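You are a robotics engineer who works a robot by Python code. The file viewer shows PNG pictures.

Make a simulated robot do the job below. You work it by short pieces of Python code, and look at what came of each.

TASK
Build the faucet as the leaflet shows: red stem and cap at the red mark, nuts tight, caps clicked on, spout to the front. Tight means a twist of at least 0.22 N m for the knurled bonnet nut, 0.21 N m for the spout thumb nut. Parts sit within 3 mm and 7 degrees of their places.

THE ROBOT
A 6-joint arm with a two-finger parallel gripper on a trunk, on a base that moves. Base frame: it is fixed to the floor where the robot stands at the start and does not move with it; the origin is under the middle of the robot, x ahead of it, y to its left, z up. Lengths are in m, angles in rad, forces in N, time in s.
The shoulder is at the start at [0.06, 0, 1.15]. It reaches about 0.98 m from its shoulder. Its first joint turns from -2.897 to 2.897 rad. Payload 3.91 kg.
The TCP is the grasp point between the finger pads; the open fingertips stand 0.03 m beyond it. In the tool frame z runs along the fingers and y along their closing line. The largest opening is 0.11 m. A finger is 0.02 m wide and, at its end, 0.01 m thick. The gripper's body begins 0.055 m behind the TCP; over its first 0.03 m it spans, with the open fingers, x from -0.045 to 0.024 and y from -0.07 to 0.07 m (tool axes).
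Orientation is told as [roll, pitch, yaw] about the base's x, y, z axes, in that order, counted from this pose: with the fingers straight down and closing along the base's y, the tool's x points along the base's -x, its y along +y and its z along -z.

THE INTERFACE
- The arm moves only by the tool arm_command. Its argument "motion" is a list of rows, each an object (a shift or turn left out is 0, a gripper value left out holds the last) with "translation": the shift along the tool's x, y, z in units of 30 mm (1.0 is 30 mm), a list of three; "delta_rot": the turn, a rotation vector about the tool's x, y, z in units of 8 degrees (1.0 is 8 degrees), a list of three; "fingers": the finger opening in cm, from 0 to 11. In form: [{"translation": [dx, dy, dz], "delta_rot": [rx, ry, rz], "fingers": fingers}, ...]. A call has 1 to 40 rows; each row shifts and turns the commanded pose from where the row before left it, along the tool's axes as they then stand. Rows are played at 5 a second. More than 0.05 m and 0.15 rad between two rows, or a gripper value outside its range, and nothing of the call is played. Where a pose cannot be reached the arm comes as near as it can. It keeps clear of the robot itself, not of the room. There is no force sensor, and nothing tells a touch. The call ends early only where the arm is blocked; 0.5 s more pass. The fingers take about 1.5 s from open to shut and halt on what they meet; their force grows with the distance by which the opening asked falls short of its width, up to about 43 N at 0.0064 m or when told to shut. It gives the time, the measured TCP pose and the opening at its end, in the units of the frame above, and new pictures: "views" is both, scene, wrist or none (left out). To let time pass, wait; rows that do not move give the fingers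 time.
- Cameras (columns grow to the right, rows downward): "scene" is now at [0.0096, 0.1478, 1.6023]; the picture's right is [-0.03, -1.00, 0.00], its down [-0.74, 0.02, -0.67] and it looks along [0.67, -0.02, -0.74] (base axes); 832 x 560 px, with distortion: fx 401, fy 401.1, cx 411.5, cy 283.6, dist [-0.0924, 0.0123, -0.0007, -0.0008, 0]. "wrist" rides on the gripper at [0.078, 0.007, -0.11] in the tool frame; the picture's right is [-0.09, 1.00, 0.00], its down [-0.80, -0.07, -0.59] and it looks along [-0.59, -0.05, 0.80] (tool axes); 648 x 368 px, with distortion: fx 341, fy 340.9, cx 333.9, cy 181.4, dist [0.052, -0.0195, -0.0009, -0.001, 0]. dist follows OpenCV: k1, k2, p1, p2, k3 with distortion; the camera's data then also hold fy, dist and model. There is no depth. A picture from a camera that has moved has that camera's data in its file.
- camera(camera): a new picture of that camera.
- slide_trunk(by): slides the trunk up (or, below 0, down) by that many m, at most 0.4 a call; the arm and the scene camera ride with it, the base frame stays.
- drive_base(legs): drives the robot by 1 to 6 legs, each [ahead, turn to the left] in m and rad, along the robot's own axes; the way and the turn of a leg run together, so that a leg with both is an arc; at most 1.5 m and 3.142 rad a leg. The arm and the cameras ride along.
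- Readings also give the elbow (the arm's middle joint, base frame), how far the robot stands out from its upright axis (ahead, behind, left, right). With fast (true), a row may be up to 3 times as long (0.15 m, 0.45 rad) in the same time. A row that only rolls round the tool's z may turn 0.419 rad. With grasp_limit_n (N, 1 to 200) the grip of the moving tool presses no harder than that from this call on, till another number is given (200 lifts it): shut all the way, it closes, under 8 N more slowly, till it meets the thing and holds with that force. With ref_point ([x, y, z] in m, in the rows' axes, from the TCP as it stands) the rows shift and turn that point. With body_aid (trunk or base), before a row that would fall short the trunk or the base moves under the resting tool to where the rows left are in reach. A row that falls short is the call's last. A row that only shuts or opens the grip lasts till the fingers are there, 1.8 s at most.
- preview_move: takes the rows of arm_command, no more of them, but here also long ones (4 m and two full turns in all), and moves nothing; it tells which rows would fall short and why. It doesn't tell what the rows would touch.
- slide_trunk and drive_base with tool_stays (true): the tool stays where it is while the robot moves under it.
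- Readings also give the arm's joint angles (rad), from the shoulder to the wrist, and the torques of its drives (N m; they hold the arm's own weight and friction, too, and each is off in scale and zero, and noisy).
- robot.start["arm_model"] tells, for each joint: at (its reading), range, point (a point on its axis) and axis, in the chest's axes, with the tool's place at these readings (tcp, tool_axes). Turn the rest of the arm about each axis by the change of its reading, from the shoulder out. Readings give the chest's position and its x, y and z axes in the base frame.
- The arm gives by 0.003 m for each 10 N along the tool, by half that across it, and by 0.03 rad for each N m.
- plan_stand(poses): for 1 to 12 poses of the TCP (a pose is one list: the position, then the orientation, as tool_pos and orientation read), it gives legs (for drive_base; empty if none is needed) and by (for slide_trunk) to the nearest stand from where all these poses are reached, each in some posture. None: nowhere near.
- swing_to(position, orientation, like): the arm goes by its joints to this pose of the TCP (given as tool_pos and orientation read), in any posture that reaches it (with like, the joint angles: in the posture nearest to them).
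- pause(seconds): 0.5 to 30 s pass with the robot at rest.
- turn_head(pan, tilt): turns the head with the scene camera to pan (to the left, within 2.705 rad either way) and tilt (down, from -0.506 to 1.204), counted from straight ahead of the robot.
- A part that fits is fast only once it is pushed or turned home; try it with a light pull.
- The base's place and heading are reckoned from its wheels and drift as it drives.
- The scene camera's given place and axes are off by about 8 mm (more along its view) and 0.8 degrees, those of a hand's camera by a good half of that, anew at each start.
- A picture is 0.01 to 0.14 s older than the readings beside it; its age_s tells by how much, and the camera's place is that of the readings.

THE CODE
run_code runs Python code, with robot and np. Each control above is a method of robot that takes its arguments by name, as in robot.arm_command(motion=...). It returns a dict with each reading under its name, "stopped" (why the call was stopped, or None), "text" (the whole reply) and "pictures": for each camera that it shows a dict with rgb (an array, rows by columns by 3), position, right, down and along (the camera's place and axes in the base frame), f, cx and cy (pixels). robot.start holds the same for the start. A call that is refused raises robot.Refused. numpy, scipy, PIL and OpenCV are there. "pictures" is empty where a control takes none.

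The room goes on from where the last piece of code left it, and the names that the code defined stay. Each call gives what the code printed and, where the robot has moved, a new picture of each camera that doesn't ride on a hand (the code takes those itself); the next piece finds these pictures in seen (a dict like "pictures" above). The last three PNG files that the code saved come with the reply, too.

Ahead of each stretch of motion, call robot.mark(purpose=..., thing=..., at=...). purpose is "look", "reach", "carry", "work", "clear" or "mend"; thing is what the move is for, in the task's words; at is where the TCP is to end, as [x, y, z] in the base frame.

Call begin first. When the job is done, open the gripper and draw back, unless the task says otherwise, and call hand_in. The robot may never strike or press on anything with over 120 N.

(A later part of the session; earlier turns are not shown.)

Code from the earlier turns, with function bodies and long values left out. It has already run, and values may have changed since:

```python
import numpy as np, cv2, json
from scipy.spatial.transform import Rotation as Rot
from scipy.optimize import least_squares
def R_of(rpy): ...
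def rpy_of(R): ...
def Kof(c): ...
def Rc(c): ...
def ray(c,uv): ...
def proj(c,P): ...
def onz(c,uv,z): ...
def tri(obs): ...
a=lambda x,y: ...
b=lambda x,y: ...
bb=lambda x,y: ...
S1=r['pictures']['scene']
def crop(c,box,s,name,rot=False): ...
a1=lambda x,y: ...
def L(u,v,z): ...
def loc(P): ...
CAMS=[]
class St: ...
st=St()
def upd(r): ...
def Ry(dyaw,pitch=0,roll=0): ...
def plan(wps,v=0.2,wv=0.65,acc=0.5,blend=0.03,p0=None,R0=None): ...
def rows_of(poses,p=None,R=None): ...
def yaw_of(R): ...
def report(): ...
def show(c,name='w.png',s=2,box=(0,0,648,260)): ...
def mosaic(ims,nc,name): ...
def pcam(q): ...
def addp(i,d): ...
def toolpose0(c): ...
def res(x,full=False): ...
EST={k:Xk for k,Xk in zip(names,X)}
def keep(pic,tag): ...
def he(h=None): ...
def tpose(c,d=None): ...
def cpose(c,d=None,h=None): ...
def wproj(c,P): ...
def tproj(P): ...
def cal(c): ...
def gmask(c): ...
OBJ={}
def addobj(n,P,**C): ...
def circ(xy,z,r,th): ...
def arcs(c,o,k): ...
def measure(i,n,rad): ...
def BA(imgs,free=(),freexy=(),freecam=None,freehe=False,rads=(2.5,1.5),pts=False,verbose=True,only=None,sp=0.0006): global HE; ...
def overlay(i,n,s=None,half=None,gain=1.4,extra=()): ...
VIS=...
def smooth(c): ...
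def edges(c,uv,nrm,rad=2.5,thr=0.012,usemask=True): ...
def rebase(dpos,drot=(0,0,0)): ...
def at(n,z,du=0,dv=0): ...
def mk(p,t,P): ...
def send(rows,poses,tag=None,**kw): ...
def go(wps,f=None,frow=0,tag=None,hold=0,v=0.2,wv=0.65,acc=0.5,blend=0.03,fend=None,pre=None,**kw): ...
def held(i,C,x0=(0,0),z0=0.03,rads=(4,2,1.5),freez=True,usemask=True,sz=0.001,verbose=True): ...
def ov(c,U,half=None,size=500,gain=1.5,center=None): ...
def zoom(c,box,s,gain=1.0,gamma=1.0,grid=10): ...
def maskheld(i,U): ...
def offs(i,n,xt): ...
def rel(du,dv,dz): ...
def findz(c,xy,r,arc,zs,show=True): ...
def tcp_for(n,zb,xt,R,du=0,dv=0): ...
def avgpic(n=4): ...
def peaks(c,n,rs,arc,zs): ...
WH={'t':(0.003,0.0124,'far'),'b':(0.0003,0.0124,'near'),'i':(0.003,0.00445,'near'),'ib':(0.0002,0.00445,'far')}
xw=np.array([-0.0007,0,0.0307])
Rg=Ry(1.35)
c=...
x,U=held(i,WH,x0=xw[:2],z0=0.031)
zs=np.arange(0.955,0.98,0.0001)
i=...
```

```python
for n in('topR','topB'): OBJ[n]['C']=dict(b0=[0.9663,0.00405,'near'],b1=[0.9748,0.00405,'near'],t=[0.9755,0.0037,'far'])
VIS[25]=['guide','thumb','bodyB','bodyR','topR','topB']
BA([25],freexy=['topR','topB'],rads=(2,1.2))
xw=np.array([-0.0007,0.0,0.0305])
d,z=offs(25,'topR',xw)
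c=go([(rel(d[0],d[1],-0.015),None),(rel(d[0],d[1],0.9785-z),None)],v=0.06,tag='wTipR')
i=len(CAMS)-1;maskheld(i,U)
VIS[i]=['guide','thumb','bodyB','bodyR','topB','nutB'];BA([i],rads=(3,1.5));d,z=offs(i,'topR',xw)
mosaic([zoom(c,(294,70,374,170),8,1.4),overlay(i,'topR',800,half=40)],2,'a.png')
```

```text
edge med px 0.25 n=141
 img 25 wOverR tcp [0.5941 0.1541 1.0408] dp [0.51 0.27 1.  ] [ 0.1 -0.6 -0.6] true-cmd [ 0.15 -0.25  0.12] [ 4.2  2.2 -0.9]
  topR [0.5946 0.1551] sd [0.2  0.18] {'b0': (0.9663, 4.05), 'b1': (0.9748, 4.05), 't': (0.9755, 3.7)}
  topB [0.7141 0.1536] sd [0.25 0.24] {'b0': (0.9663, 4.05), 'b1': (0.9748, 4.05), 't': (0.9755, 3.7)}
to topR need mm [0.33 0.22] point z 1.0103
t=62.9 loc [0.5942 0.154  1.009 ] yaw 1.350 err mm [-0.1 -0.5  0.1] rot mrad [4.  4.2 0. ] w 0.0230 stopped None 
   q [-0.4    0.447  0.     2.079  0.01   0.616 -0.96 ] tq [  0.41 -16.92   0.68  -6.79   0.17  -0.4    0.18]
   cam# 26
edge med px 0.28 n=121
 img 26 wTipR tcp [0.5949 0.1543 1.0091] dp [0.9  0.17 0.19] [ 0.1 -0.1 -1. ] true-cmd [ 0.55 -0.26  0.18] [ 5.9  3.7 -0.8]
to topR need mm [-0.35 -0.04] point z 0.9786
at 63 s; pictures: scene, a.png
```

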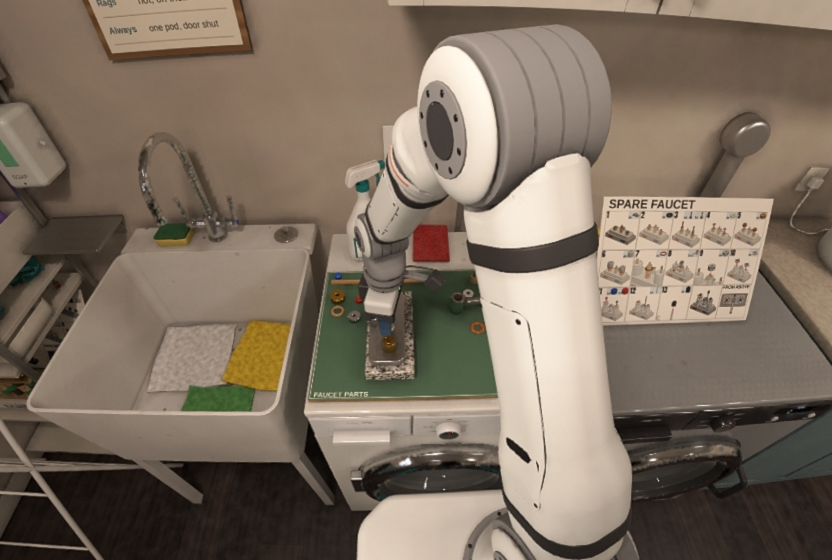

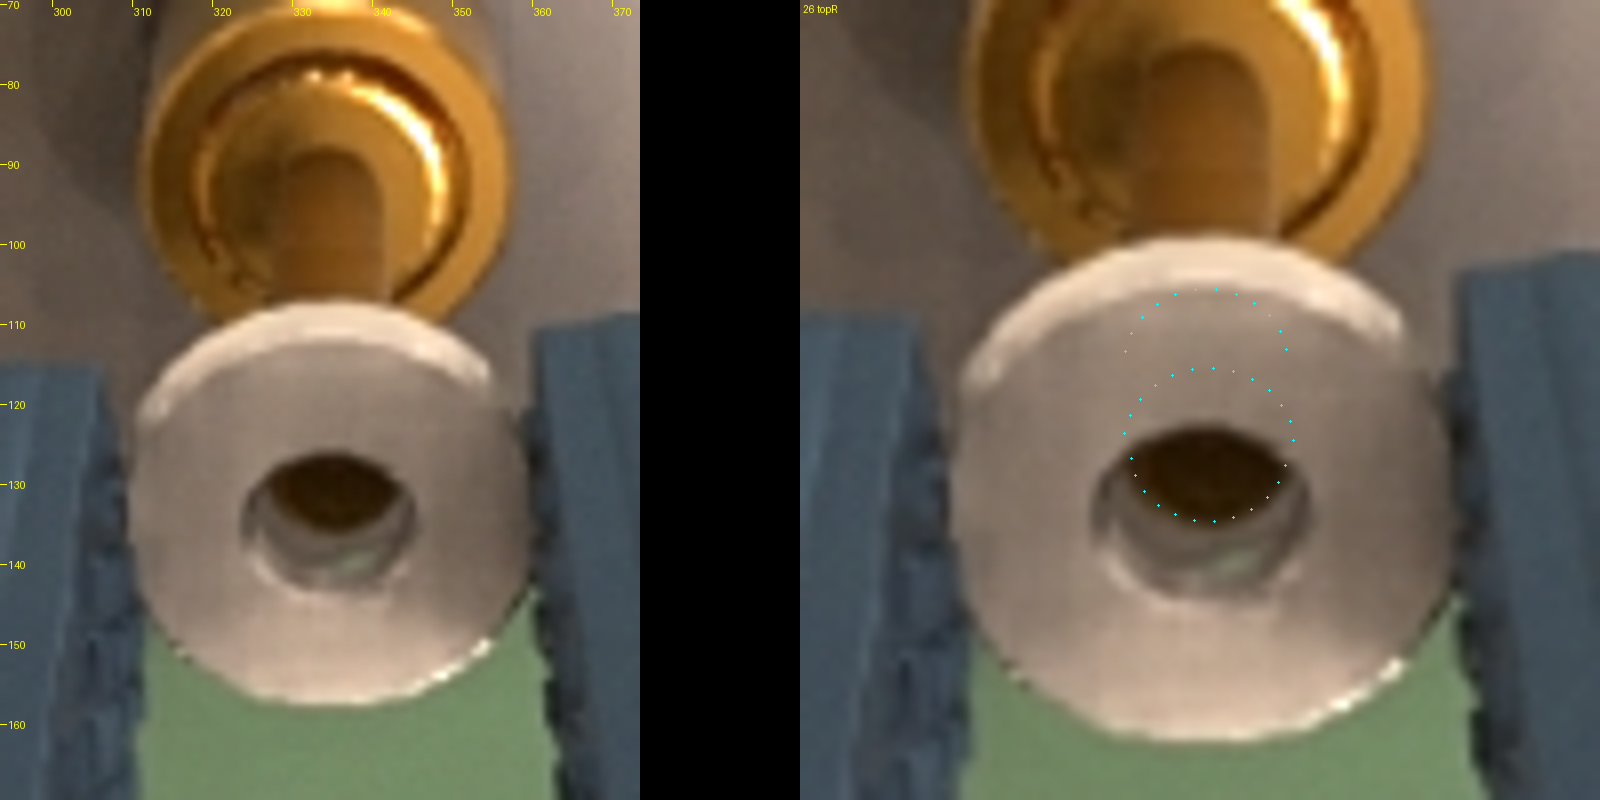

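```python
c=go([(rel(-0.0003,0,-0.002),None),(rel(-0.0003,0,-0.008),None),(rel(-0.0003,0,0.9338-z),None)],v=0.035,acc=0.7,blend=0.002,tag='wDownR')
zoom(c,(274,60,394,200),6,1.4).save('a.png')
```

```text
t=65.2 loc [0.5946 0.155  0.9648] yaw 1.350 err mm [0.6 0.4 0.7] rot mrad [6.  3.8 0. ] w 0.0230 stopped None 
   q [-0.398  0.539  0.     2.091  0.014  0.513 -0.965] tq [  0.92 -17.86   0.6   -5.76   0.14  -0.45   0.14]
   cam# 27
at 65 s; pictures: scene, a.png
```

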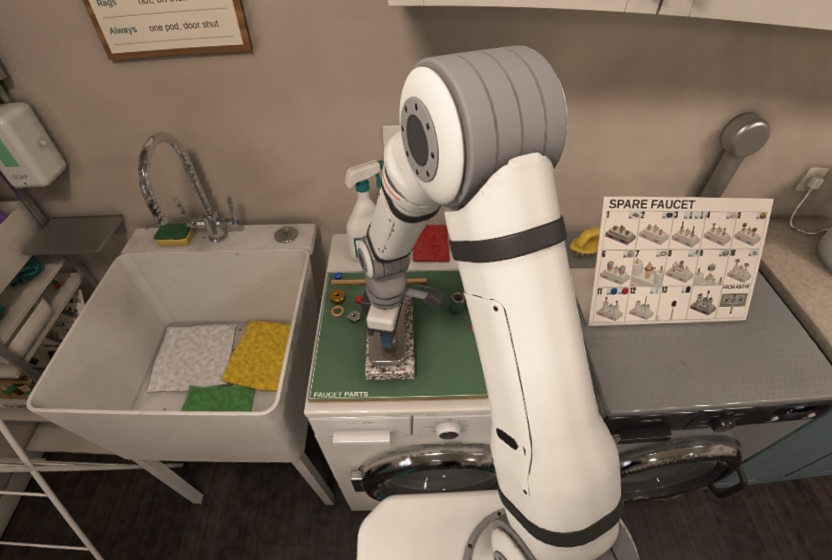

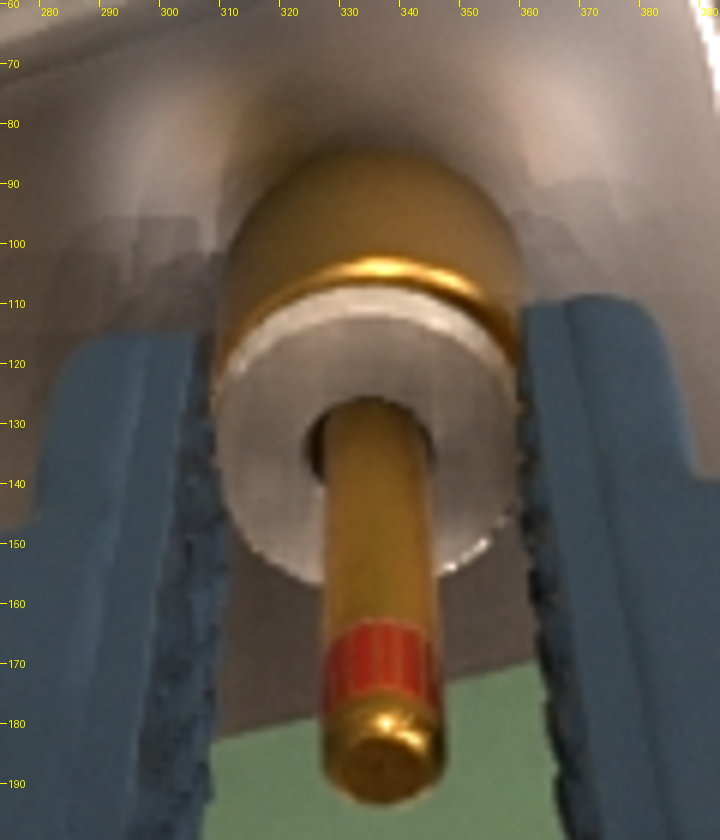

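```python
mk('clear','white packing washer',rel(0,0,0.06))
go([(rel(0,0,0.004),None)],pre=3.4,v=0.05)
mk('reach','white packing washer (near)',at('whB',0.8915))
c=go([(rel(0,0,0.058),None),(at('whB',1.015,-0.02,0.02),Ry(2.45)),(at('whB',0.99),None),(at('whB',0.935),None)],tag='hoverWB',blend=0.03,v=0.17,acc=0.7)
i=len(CAMS)-1;VIS[i]=['whB','spout','oring'];BA([i],rads=(4,1.5));offs(i,'whB',[0,0,0.031])
p,R=tpose(c);print('rod in tool',R.T@(EST['rodtop']-p))
show(c)
```

```text
t=66.6 loc [0.5954 0.1539 0.9686] yaw 1.351 err mm [ 1.3 -0.7  0.5] rot mrad [-2.1  4.6  1. ] w 0.0339 stopped None 
   q [-0.403  0.532  0.     2.089 -0.002  0.525 -0.948] tq [  0.51 -18.25   0.73  -6.72   0.21  -0.18   0.15]
t=70.4 loc [ 0.774  -0.0395  0.9337] yaw 2.450 err mm [ 0.4 -2.1 -1.3] rot mrad [ 4.5  5.4 -0. ] w 0.0339 stopped None 
   q [ 0.028  0.836  0.     1.578  0.005  0.733 -2.482] tq [  0.18 -25.24   0.68  -7.44   0.17  -0.43   0.21]
   cam# 28
edge med px 0.12 n=81
 img 28 hoverWB tcp [ 0.7752 -0.0389  0.9337] dp [ 1.13  0.1  -0.26] [ 0.  -0.4 -0.1] true-cmd [ 1.66 -1.6  -1.3 ] [ 4.6  4.5 -2.1]
to whB need mm [-1.52  1.45] point z 0.9027
rod in tool [ 0.041  -0.0097 -0.0305]
at 70 s; pictures: scene, w.png
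```

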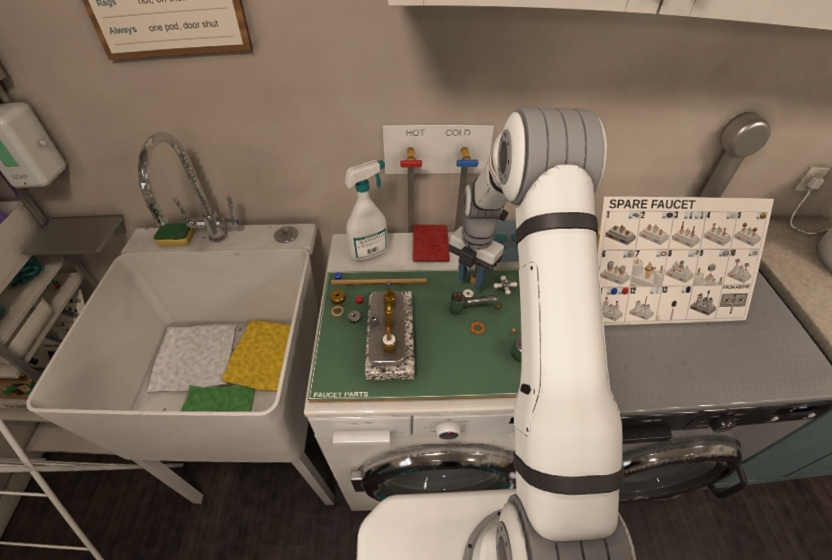

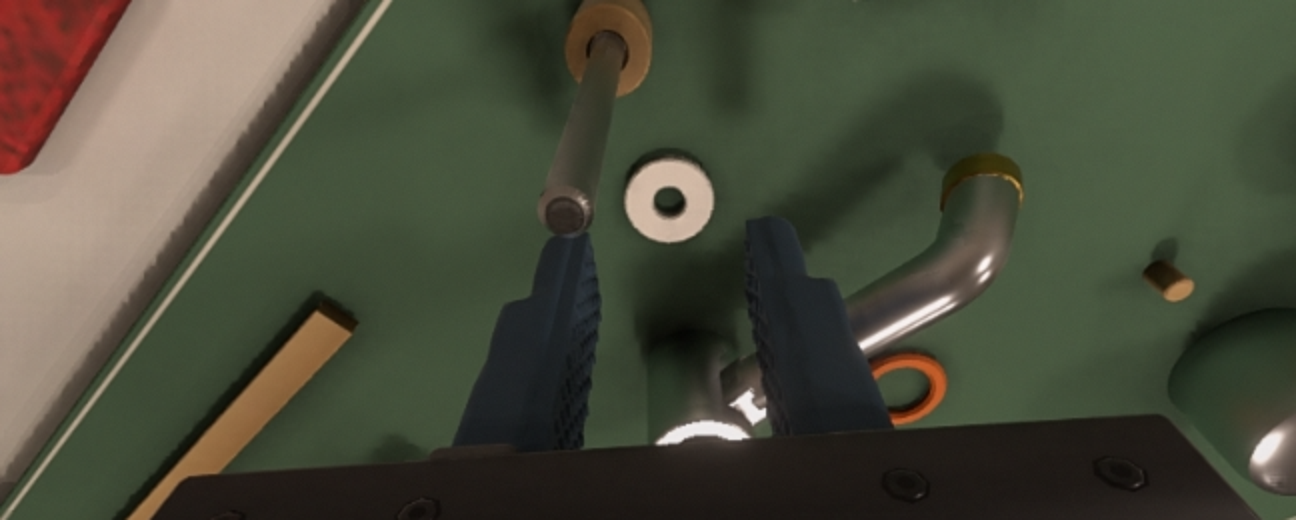

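```python
GL=[0,1,2,3,6,8,9,10,11,14,15,16,18,20,23,25,26,28]
FREE=[n for n in OBJ if n not in('cov1','cov2','post','seatB','seatA','bstem','rstem')]
BA(GL,free=FREE,freehe=True,pts=True,rads=(1.5,))
d,z=offs(28,'whB',[0,0,0.031])
c=go([(rel(d[0]*0.8,d[1]*0.8,-0.015),None),(st.cp*[1,1,0]+L(d[0]*0.8,d[1]*0.8,0.8910),None)],v=0.06,hold=1,fend=0,tag='gripWB')
i=len(CAMS)-1
x,U=held(i,WH,x0=(0.0,0),z0=0.031)
show(c);ov(c,U,45,800,1.3).save('a.png')
```

```text
edge med px 0.18 n=2824
HE [-1.8203 -1.6526 -1.4662 -1.9746  6.5634  0.1042 -0.59    0.6108] sd [0.1883 0.1383 0.2402 0.9167 0.704  0.5246 0.0603 0.0793]
 img 15 atRstem tcp [0.7293 0.2785 0.9238] dp [ 0.2   0.01 -0.32] [ 0.1 -0.  -0. ] true-cmd [ 0.66 -0.33 -1.17] [-1.9  2.1  2.9]
 img 16 rstemOver tcp [0.595  0.1547 1.0024] dp [ 0.5   0.08 -0.07] [ 0.4 -0.   0.2] true-cmd [ 0.39 -0.41 -0.62] [-0.3  1.1  1.4]
 img 18 wayBs tcp [ 0.6366 -0.1299  1.0345] dp [0.05 0.29 0.11] [ 0.  -0.   0.2] true-cmd [ 1.61  0.13 -0.47] [5.5 3.3 2.5]
 img 20 bstemOver tcp [0.7167 0.1531 1.0036] dp [-0.17 -0.7   0.59] [-0.6 -0.2 -0.5] true-cmd [ 1.6  -0.16  0.43] [-0.5  1.2 -1.6]
 img 23 hoverWA tcp [ 0.8434 -0.0271  0.9254] dp [-0.91  0.19 -0.48] [ 0.   0.2 -0. ] true-cmd [0.47 0.39 0.35] [3.  2.9 0.2]
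 img 25 wOverR tcp [0.5942 0.1541 1.0405] dp [0.59 0.27 0.72] [ 0.1 -0.6 -0.2] true-cmd [ 0.23 -0.25 -0.16] [ 4.2  2.2 -0.5]
 img 26 wTipR tcp [0.5949 0.1543 1.0089] dp [0.97 0.15 0.  ] [ 0.1 -0.  -0.5] true-cmd [ 0.61 -0.28 -0.01] [ 5.9  3.8 -0.2]
 img 28 hoverWB tcp [ 0.7749 -0.0387  0.9337] dp [ 0.75  0.29 -0.31] [ 0.  -0.2  0. ] true-cmd [ 1.28 -1.41 -1.35] [ 4.6  4.7 -2. ]
  bodyR [0.5944 0.1551] sd [0.17 0.17] {'o': (0.932, 13.02), 'i': (0.932, 9.73)}
  bodyB [0.7142 0.1534] sd [0.16 0.14] {'o': (0.9323, 13.02), 'i': (0.9323, 9.61)}
  guide [0.6548 0.1881] sd [0.13 0.15] {'o': (0.9299, 6.48), 'i': (0.9299, 3.85)}
  nutB [0.7708 0.2814] sd [0.25 0.2 ] {'t': (0.8761, 18.01)}
  thumb [0.7076 0.2377] sd [0.13 0.13] {'t': (0.8741, 13.91)}
  oring [ 0.6685 -0.0449] sd [0.21 0.18] {'o': (0.8634, 15.4), 'i': (0.8634, 10.35)}
  whA [ 0.843  -0.0275] sd [0.3  0.15] {'t': (0.8646, 12.37), 'i': (0.8646, 4.48)}
  whB [ 0.7733 -0.0372] sd [0.25 0.18] {'t': (0.8645, 12.44), 'i': (0.8645, 4.39)}
  spout [ 0.7244 -0.0023] sd [0.21 0.16] {'o': (0.9072, 15.79), 'i': (0.9072, 10.25)}
  nutA [ 0.6592 -0.1864] sd [0.57 0.41] {'t': (0.8761, 17.77), 'i': (0.8761, 4.65)}
  topR [0.5946 0.1549] sd [0.24 1.12] {'b0': (0.9662, 3.96), 'b1': (0.9748, 3.94), 't': (0.9755, 3.25)}
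  topB [0.7136 0.1534] sd [1.08 0.94] {'b0': (0.9662, 3.54), 'b1': (0.9752, 3.89), 't': (0.9764, 3.69)}
to whB need mm [-1.38  1.37] point z 0.9027
t=73.0 loc [ 0.772  -0.0371  0.892 ] yaw 2.447 err mm [-0.5 -0.9  1. ] rot mrad [ 0.  0. -3.] w 0.0237 stopped None 
   q [ 0.024  0.908  0.     1.576  0.     0.658 -2.473] tq [  0.03 -22.63   0.75  -6.99   0.11  -0.48   0.17]
   cam# 29
held (tool mm) [ 0.35 -0.04 29.6 ] n 116 res 0.3
at 73 s; pictures: scene, w.png, a.png
```

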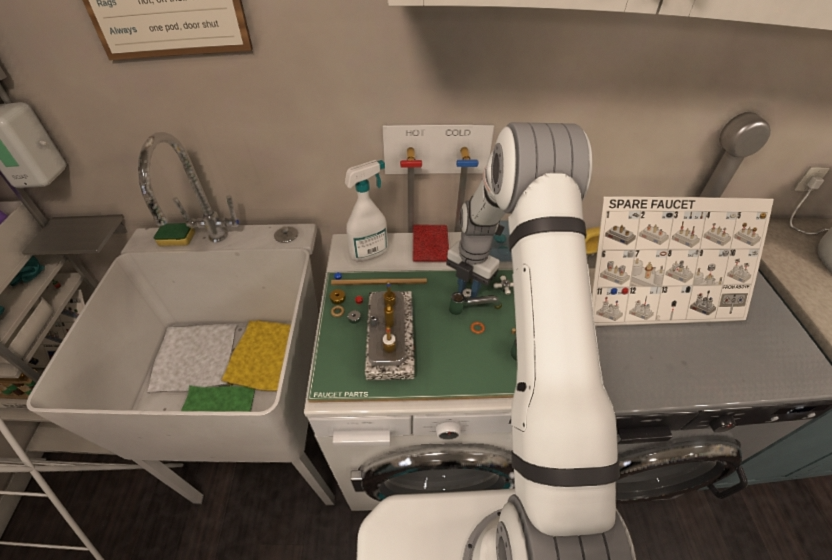

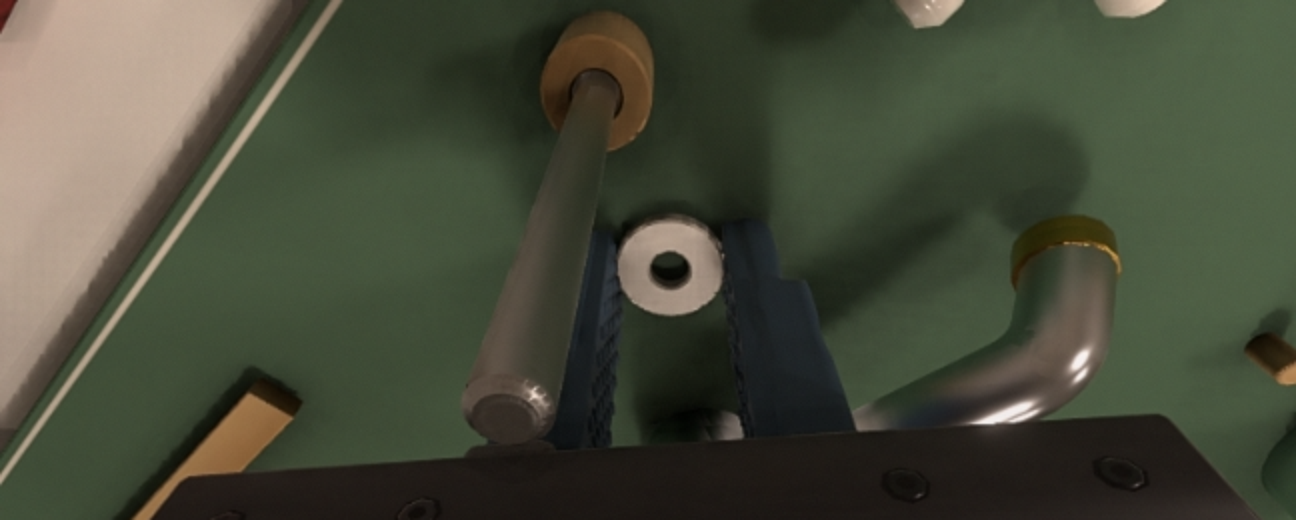

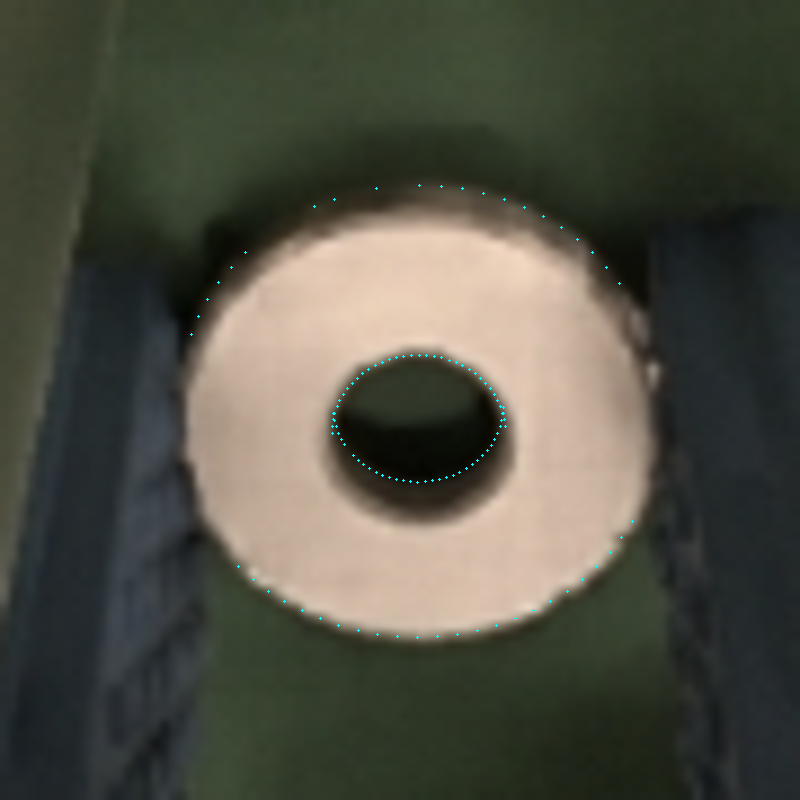

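```python
for n in('topR','topB'): OBJ[n]['C']=dict(b0=[0.9663,0.00405,'near'],b1=[0.9748,0.00405,'near'],t=[0.9755,0.0037,'far'])
OBJ['topB']['xy']=L(0.7141,0.1535,0)[:2]
xw=np.array([-0.0001,0,0.0303]);Rg=Ry(2.45)
mk('carry','white packing washer onto the blue stem',tcp_for('topB',0.935,xw,Rg))
c=go([(rel(0,0,0.06),None),(rel(-0.012,0.04,0.13),None),(tcp_for('topB',1.005,xw,Rg,0.008,-0.025),None),(tcp_for('topB',0.997,xw,Rg),None),(tcp_for('topB',0.982,xw,Rg),None)],tag='wTipB',blend=0.025,v=0.15,acc=0.8)
i=len(CAMS)-1
x,U=held(i,WH,x0=xw[:2],z0=0.031);maskheld(i,U)
VIS[i]=['bodyB','thumb','guide','spout','nutB'];BA([i],rads=(3,1.5));d,z=offs(i,'topB',x)
show(c);mosaic([zoom(c,(294,70,374,170),8,1.4),overlay(i,'topB',800,half=40)],2,'a.png')
```

```text
t=76.3 loc [0.7151 0.1535 1.0123] yaw 2.446 err mm [0.9 0.1 0. ] rot mrad [ 0.8 -0.6 -4. ] w 0.0235 stopped None 
   q [-0.318  0.646  0.     1.695  0.     0.803 -2.131] tq [  0.09 -21.53   0.82  -8.     0.27  -0.46   0.13]
   cam# 30
held (tool mm) [ 0.21  0.01 29.66] n 122 res 0.32
edge med px 0.33 n=96
 img 30 wTipB tcp [0.7154 0.1532 1.0115] dp [ 0.38 -0.09  0.14] [ 0.6 -0.5  0.3] true-cmd [ 1.26 -0.24 -0.77] [ 0.7 -0.7 -3.6]
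to topB need mm [-1.51  0.42] point z 0.9819
at 76 s; pictures: scene, w.png, a.png
```

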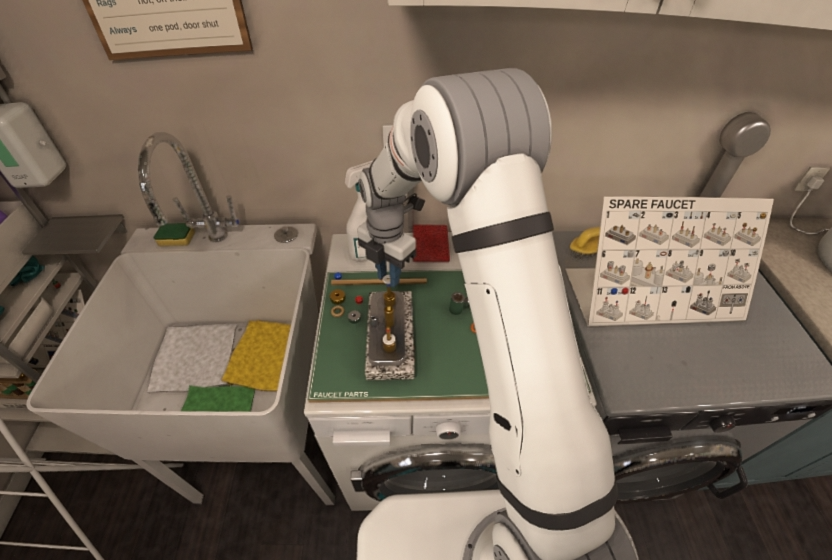

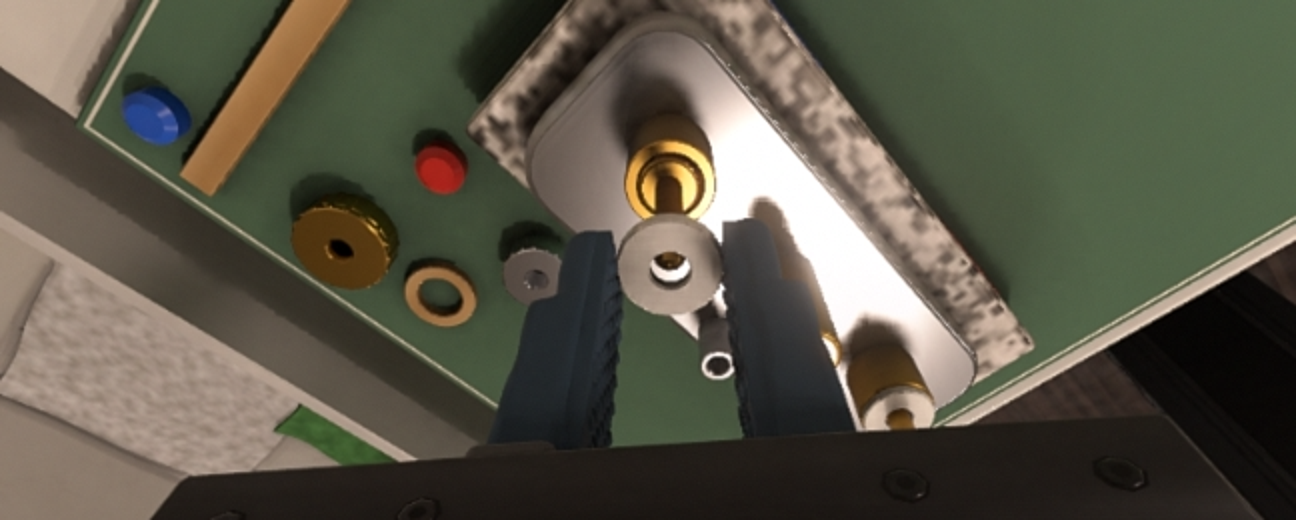

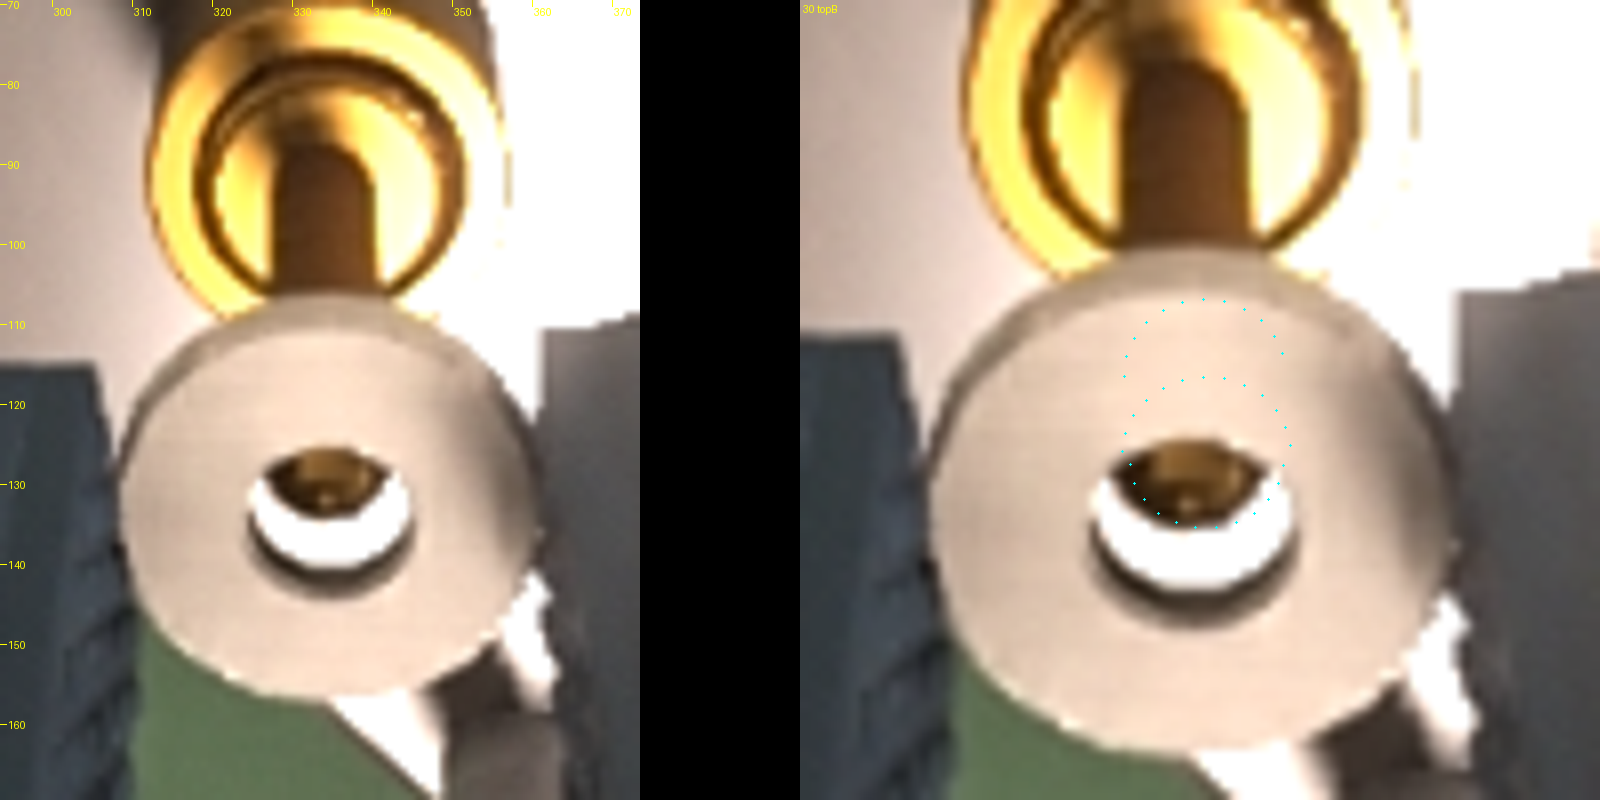

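```python
OBJ['topB']['xy']+=L(0.00038,0.00046,0)[:2]
c=go([(rel(-0.0009,0.0007,-0.0042),None)],v=0.03,tag='wTipB2')
i=len(CAMS)-1;maskheld(i,U)
VIS[i]=['bodyB','thumb','guide','nutB'];BA([i],rads=(3,1.5));d,z=offs(i,'topB',xw)
mosaic([zoom(c,(294,70,374,170),8,1.2),overlay(i,'topB',800,half=40)],2,'a.png')
```

```text
t=77.2 loc [0.7143 0.1543 1.0073] yaw 2.449 err mm [ 1.   0.1 -0.8] rot mrad [ 1.4  0.1 -1. ] w 0.0235 stopped None 
   q [-0.319  0.654  0.     1.693  0.     0.794 -2.129] tq [  0.26 -22.04   0.58  -8.15   0.19  -0.39   0.17]
   cam# 31
edge med px 0.33 n=91
 img 31 wTipB2 tcp [0.7152 0.1542 1.0072] dp [0.44 0.58 0.14] [ 0.2 -0.5 -0.4] true-cmd [ 1.9   0.02 -0.95] [ 0.8 -0.5 -3.6]
to topB need mm [-0.63 -0.29] point z 0.9769
at 77 s; pictures: scene, a.png
```

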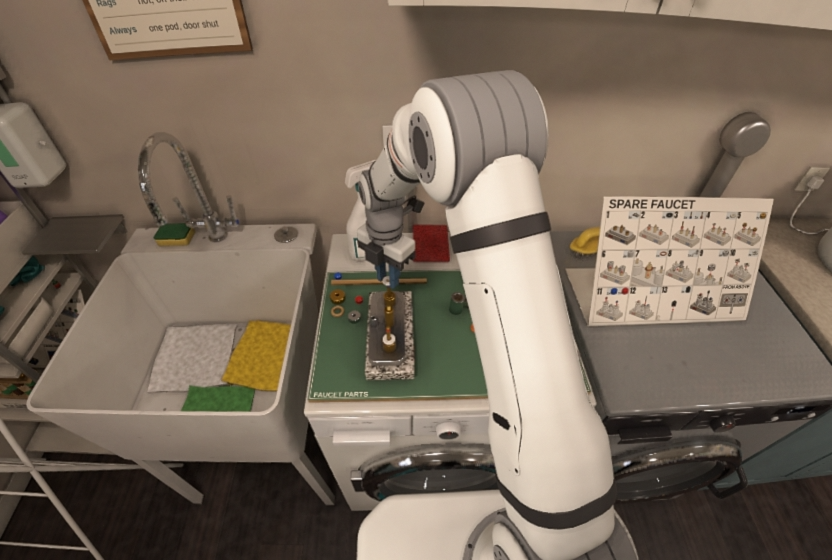

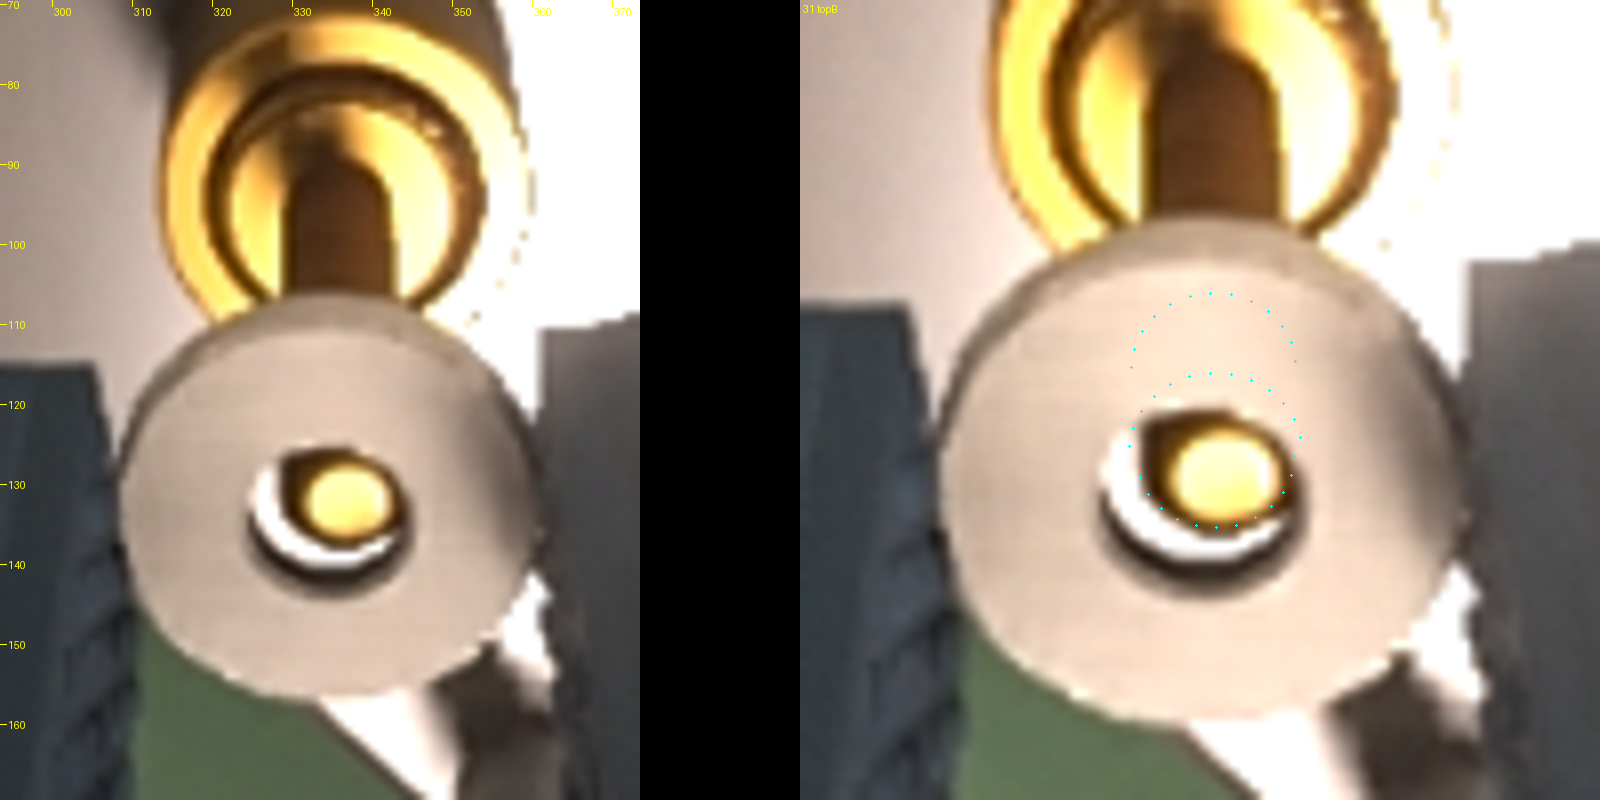

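```python
c=go([(rel(-0.0008,-0.0005,-0.002),None),(rel(-0.0008,-0.0005,-0.008),None),(rel(-0.0008,-0.0005,0.9328-z),None)],v=0.035,acc=0.7,blend=0.002,tag='wDownB')
zoom(c,(274,60,394,200),6,1.2).save('a.png');show(c)
```

```text
t=79.4 loc [0.7131 0.154  0.9639] yaw 2.449 err mm [ 0.6  0.4 -0.1] rot mrad [ 2.9 -1.1 -1. ] w 0.0235 stopped None 
   q [-0.319  0.721  0.     1.714  0.     0.707 -2.129] tq [  0.   -21.03   0.77  -6.42   0.21  -0.23   0.18]
   cam# 32
at 79 s; pictures: scene, a.png, w.png
```

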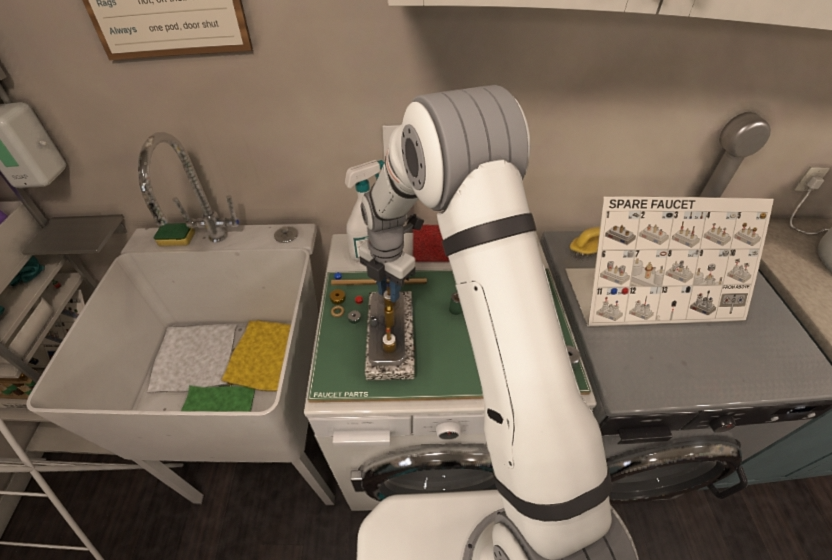

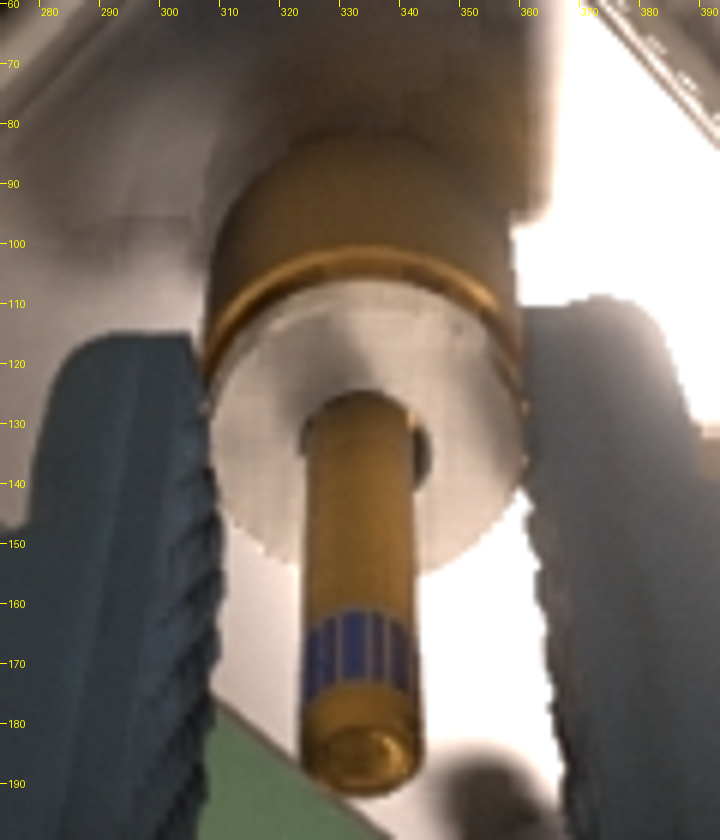

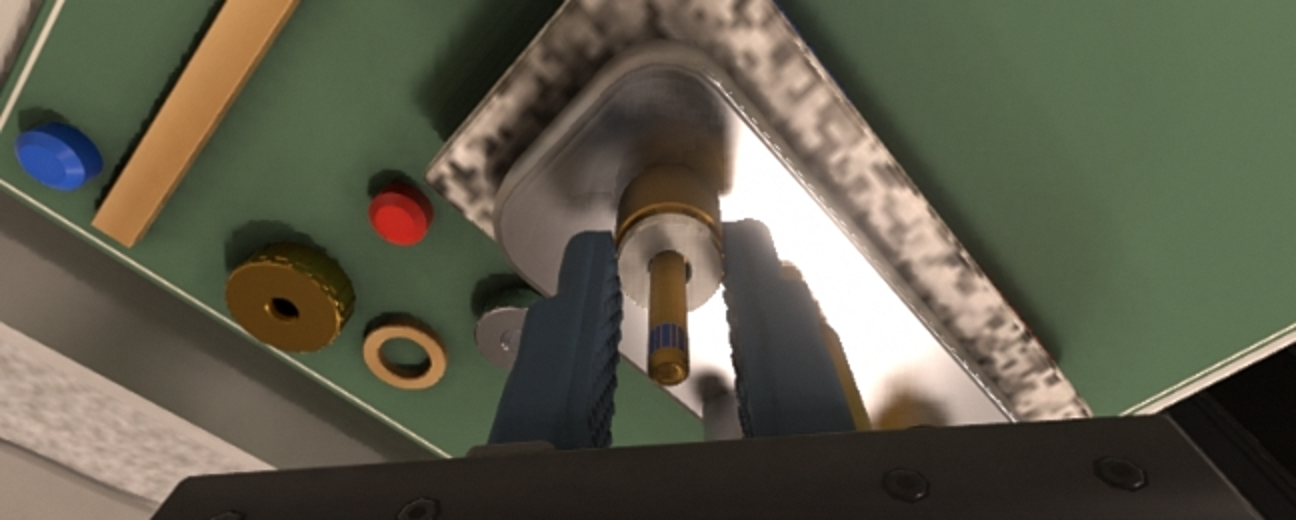

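```python
SP={'oring':((888,389),at('oring',0.8634)),'whA':((804,115),at('whA',0.8645)),'whB':((841,217),at('whB',0.8645)),'cov1':((1127,467),EST['cov1']),'cov2':((1352,519),EST['cov2']),'nutA':((1202,376),at('nutA',0.876)),'nutB':((185,224),at('nutB',0.876)),'bodyR':((448,452),at('bodyR',0.932)),'bodyB':((448,227),at('bodyB',0.932)),'guide':((368,342),at('guide',0.93)),'thumb':((271,327),at('thumb',0.874)),'spout':((791,236),at('spout',0.907)),'seatB':((134,377),at('seatB',0.863)),'rodtop':((895,12),EST['rodtop'])}
def scal(c,x):
    R=Rot.from_rotvec(x[3:]).as_matrix()@Rc(c);o=dict(c);o.update(position=c['position']+x[:3],right=R[:,0],down=R[:,1],along=R[:,2]);return o
s=least_squares(lambda x:np.r_[np.ravel([proj(scal(S1,x),P)[0]-a1(*uv) for uv,P in SP.values()])/0.3,x[:3]/0.01,x[3:]/0.015],np.zeros(6),x_scale=0.001)
SX=s.x;SC=scal(S1,SX);print(SX,np.abs(s.fun[:-6]).mean()*0.3)
for n,uv in [('bottle front',(367,261)),('left',(349,252)),('right',(387,247))]: print(n,loc(onz(SC,uv,0.853)))
c25=cal(CAMS[25]);print([loc(onz(c25,b(*uv),0.853)) for uv in[(10,318),(90,345),(178,420)]])
for z in(1.05,1.1,1.15): print(z,loc(onz(SC,(380,165),z)),loc(onz(SC,(347,170),z)))
zoom(S1,(320,140,420,280),6,1.2).save('a.png')
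```

```text
[-0.0023  0.0077 -0.0019 -0.0028 -0.0114 -0.018 ] 0.14115462019198843
bottle front [0.9077 0.2146 0.853 ]
left [0.9453 0.2651 0.853 ]
right [0.9614 0.1608 0.853 ]
[array([0.9423, 0.1668, 0.853 ]), array([0.9183, 0.1918, 0.853 ]), array([0.9128, 0.2479, 0.853 ])]
1.05 [1.0614 0.1712 1.05  ] [1.041  0.2555 1.05  ]
1.1 [0.9768 0.1678 1.1   ] [0.9582 0.2445 1.1   ]
1.15 [0.8921 0.1645 1.15  ] [0.8754 0.2335 1.15  ]
at 79 s; pictures: a.png
```

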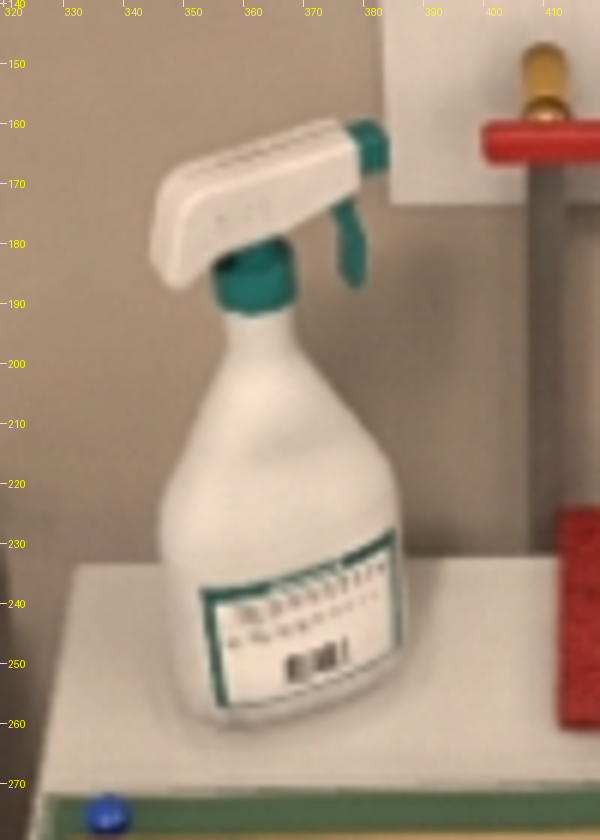

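```python
mk('clear','white packing washer',rel(0,0,0.055))
go([(rel(0,0,0.004),None)],pre=4.7,v=0.05)
mk('reach','knurled bonnet nut (left)',at('nutB',0.895))
c=go([(rel(0,0,0.052),None),(at('nutB',1.0,-0.001,-0.01),Ry(2.45)),(at('nutB',0.96,-0.001),None),(at('nutB',0.8955,-0.001),None)],tag='atNutB',blend=0.03,v=0.14,acc=0.8)
i=len(CAMS)-1;VIS[i]=['nutB','thumb'];BA([i],rads=(4,1.5));offs(i,'nutB',[0,0,0.025])
show(c);overlay(i,'nutB',700,half=55).save('a.png')
```

```text
t=80.9 loc [0.7131 0.1537 0.9676] yaw 2.449 err mm [ 0.6  0.1 -0.4] rot mrad [ 2.9 -1.1 -1. ] w 0.0465 stopped None 
   q [-0.319  0.714  0.     1.712  0.     0.714 -2.129] tq [  0.35 -23.08   0.73  -7.64   0.15  -0.26   0.17]
t=84.2 loc [0.7704 0.2813 0.8936] yaw 2.449 err mm [ 0.7 -0.2 -1.9] rot mrad [ 1.4  0.1 -1. ] w 0.0465 stopped None 
   q [-0.476  1.042  0.     1.262  0.     0.836 -1.972] tq [  0.68 -28.18   0.61  -8.2    0.15  -0.42   0.17]
   cam# 33
edge med px 0.26 n=77
 img 33 atNutB tcp [0.7714 0.2821 0.8941] dp [0.99 0.4  0.3 ] [ 0.2 -0.3  0.5] true-cmd [ 1.69  0.61 -1.39] [ 1.6 -1.2 -2.4]
to nutB need mm [-0.72 -0.66] point z 0.8691
at 84 s; pictures: scene, w.png, a.png
```

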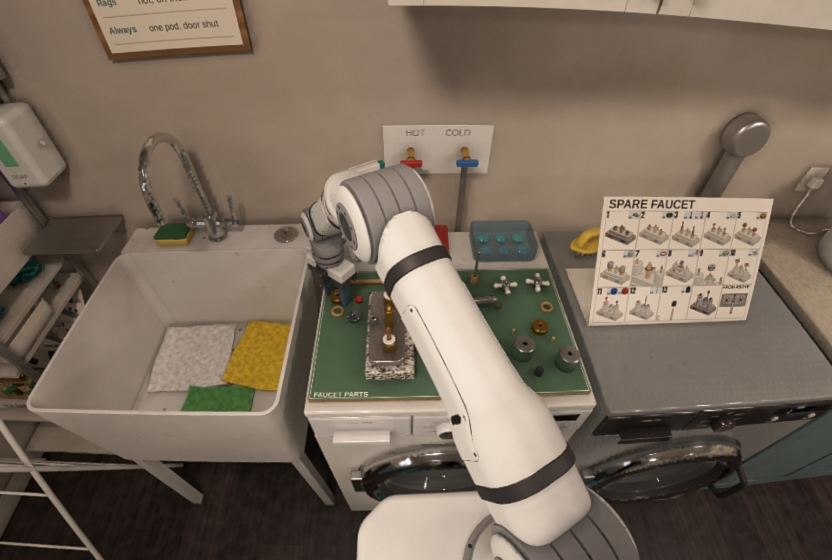

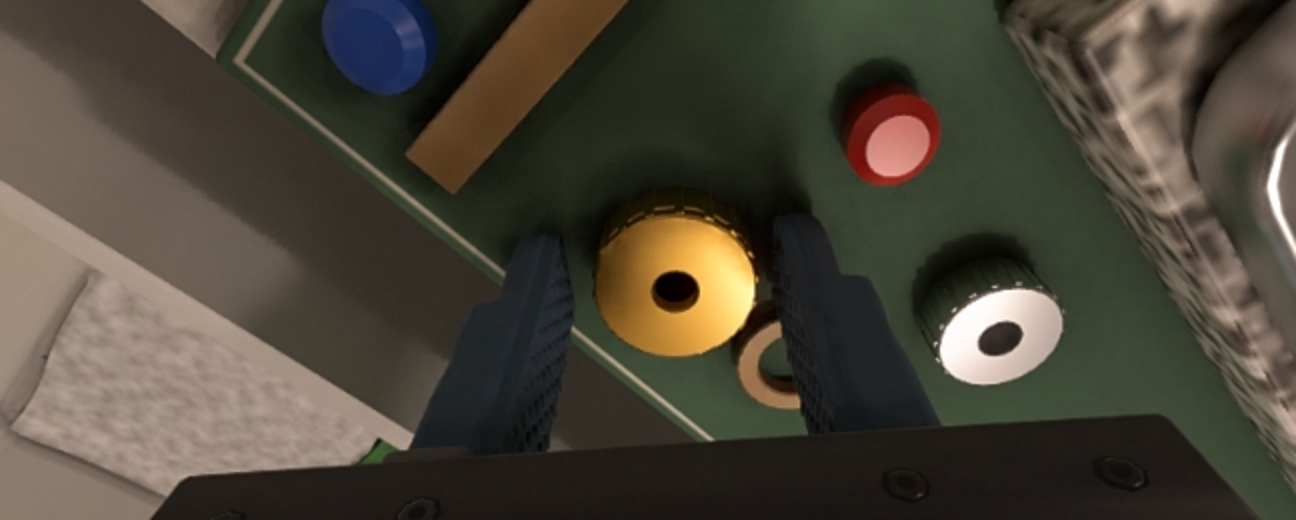

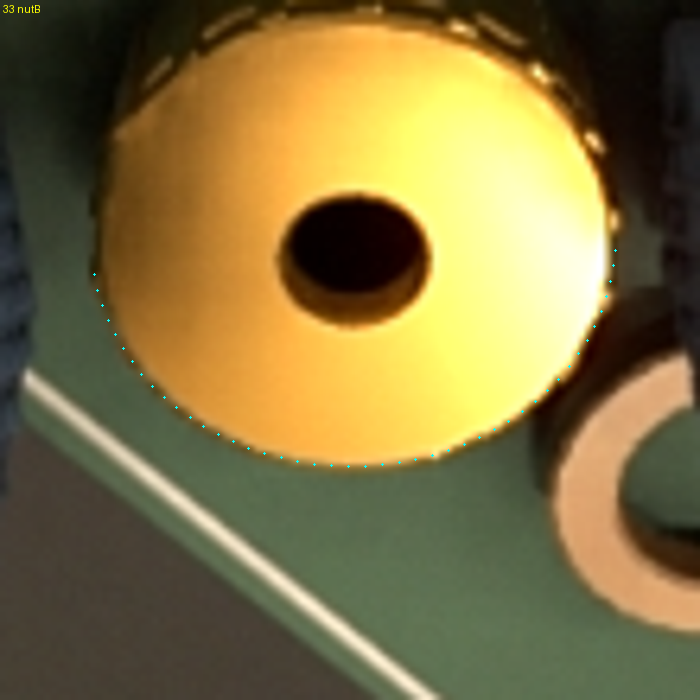

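```python
c=go([],fend=0,grasp_limit_n=14,tag='gripNB')
i=len(CAMS)-1
NUT={'t':(0.0148,0.0179,'far'),'i':(0.0148,0.0051,'all')}
x,U=held(i,NUT,x0=(0,0),z0=0.0328,freez=False)
a_=ov(c,U,50,700,1.1)
xn=x.copy();Rg=Ry(3.0)
mk('carry','bonnet nut onto the blue stem',tcp_for('bodyB',0.93,xn,Rg))
c=go([(rel(0,0,0.09),None),(tcp_for('topB',1.005,xn,Rg,0.01,0.025),Rg),(tcp_for('topB',0.997,xn,Rg,-0.001),None),(tcp_for('topB',0.983,xn,Rg,-0.001),None)],tag='nOverB',blend=0.03,v=0.14,acc=0.8)
i=len(CAMS)-1
x,U=held(i,NUT,x0=xn[:2],z0=xn[2],freez=False)
show(c);mosaic([a_,ov(c,U,50,700,1.1,center=np.array([334,120]))],2,'a.png')
```

```text
t=85.4 loc [0.7702 0.2813 0.8941] yaw 2.449 err mm [ 0.5 -0.1 -1.4] rot mrad [ 1.4  0.1 -1. ] w 0.0353 stopped None 
   q [-0.476  1.04   0.     1.264  0.     0.838 -1.972] tq [  0.29 -27.38   0.81  -8.3    0.13  -0.42   0.18]
   cam# 34
held (tool mm) [-0.34 -0.03 32.8 ] n 99 res 0.17
t=88.5 loc [0.716  0.1533 1.0152] yaw 2.999 err mm [ 2.2 -0.5 -0.6] rot mrad [ 3.1  0.6 -0.8] w 0.0353 stopped None 
   q [-0.316  0.642  0.     1.691  0.002  0.808 -2.684] tq [ -0.05 -22.16   0.72  -8.46   0.1   -0.36   0.23]
   cam# 35
held (tool mm) [-0.35  0.02 32.8 ] n 92 res 0.33
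at 89 s; pictures: scene, w.png, a.png
```

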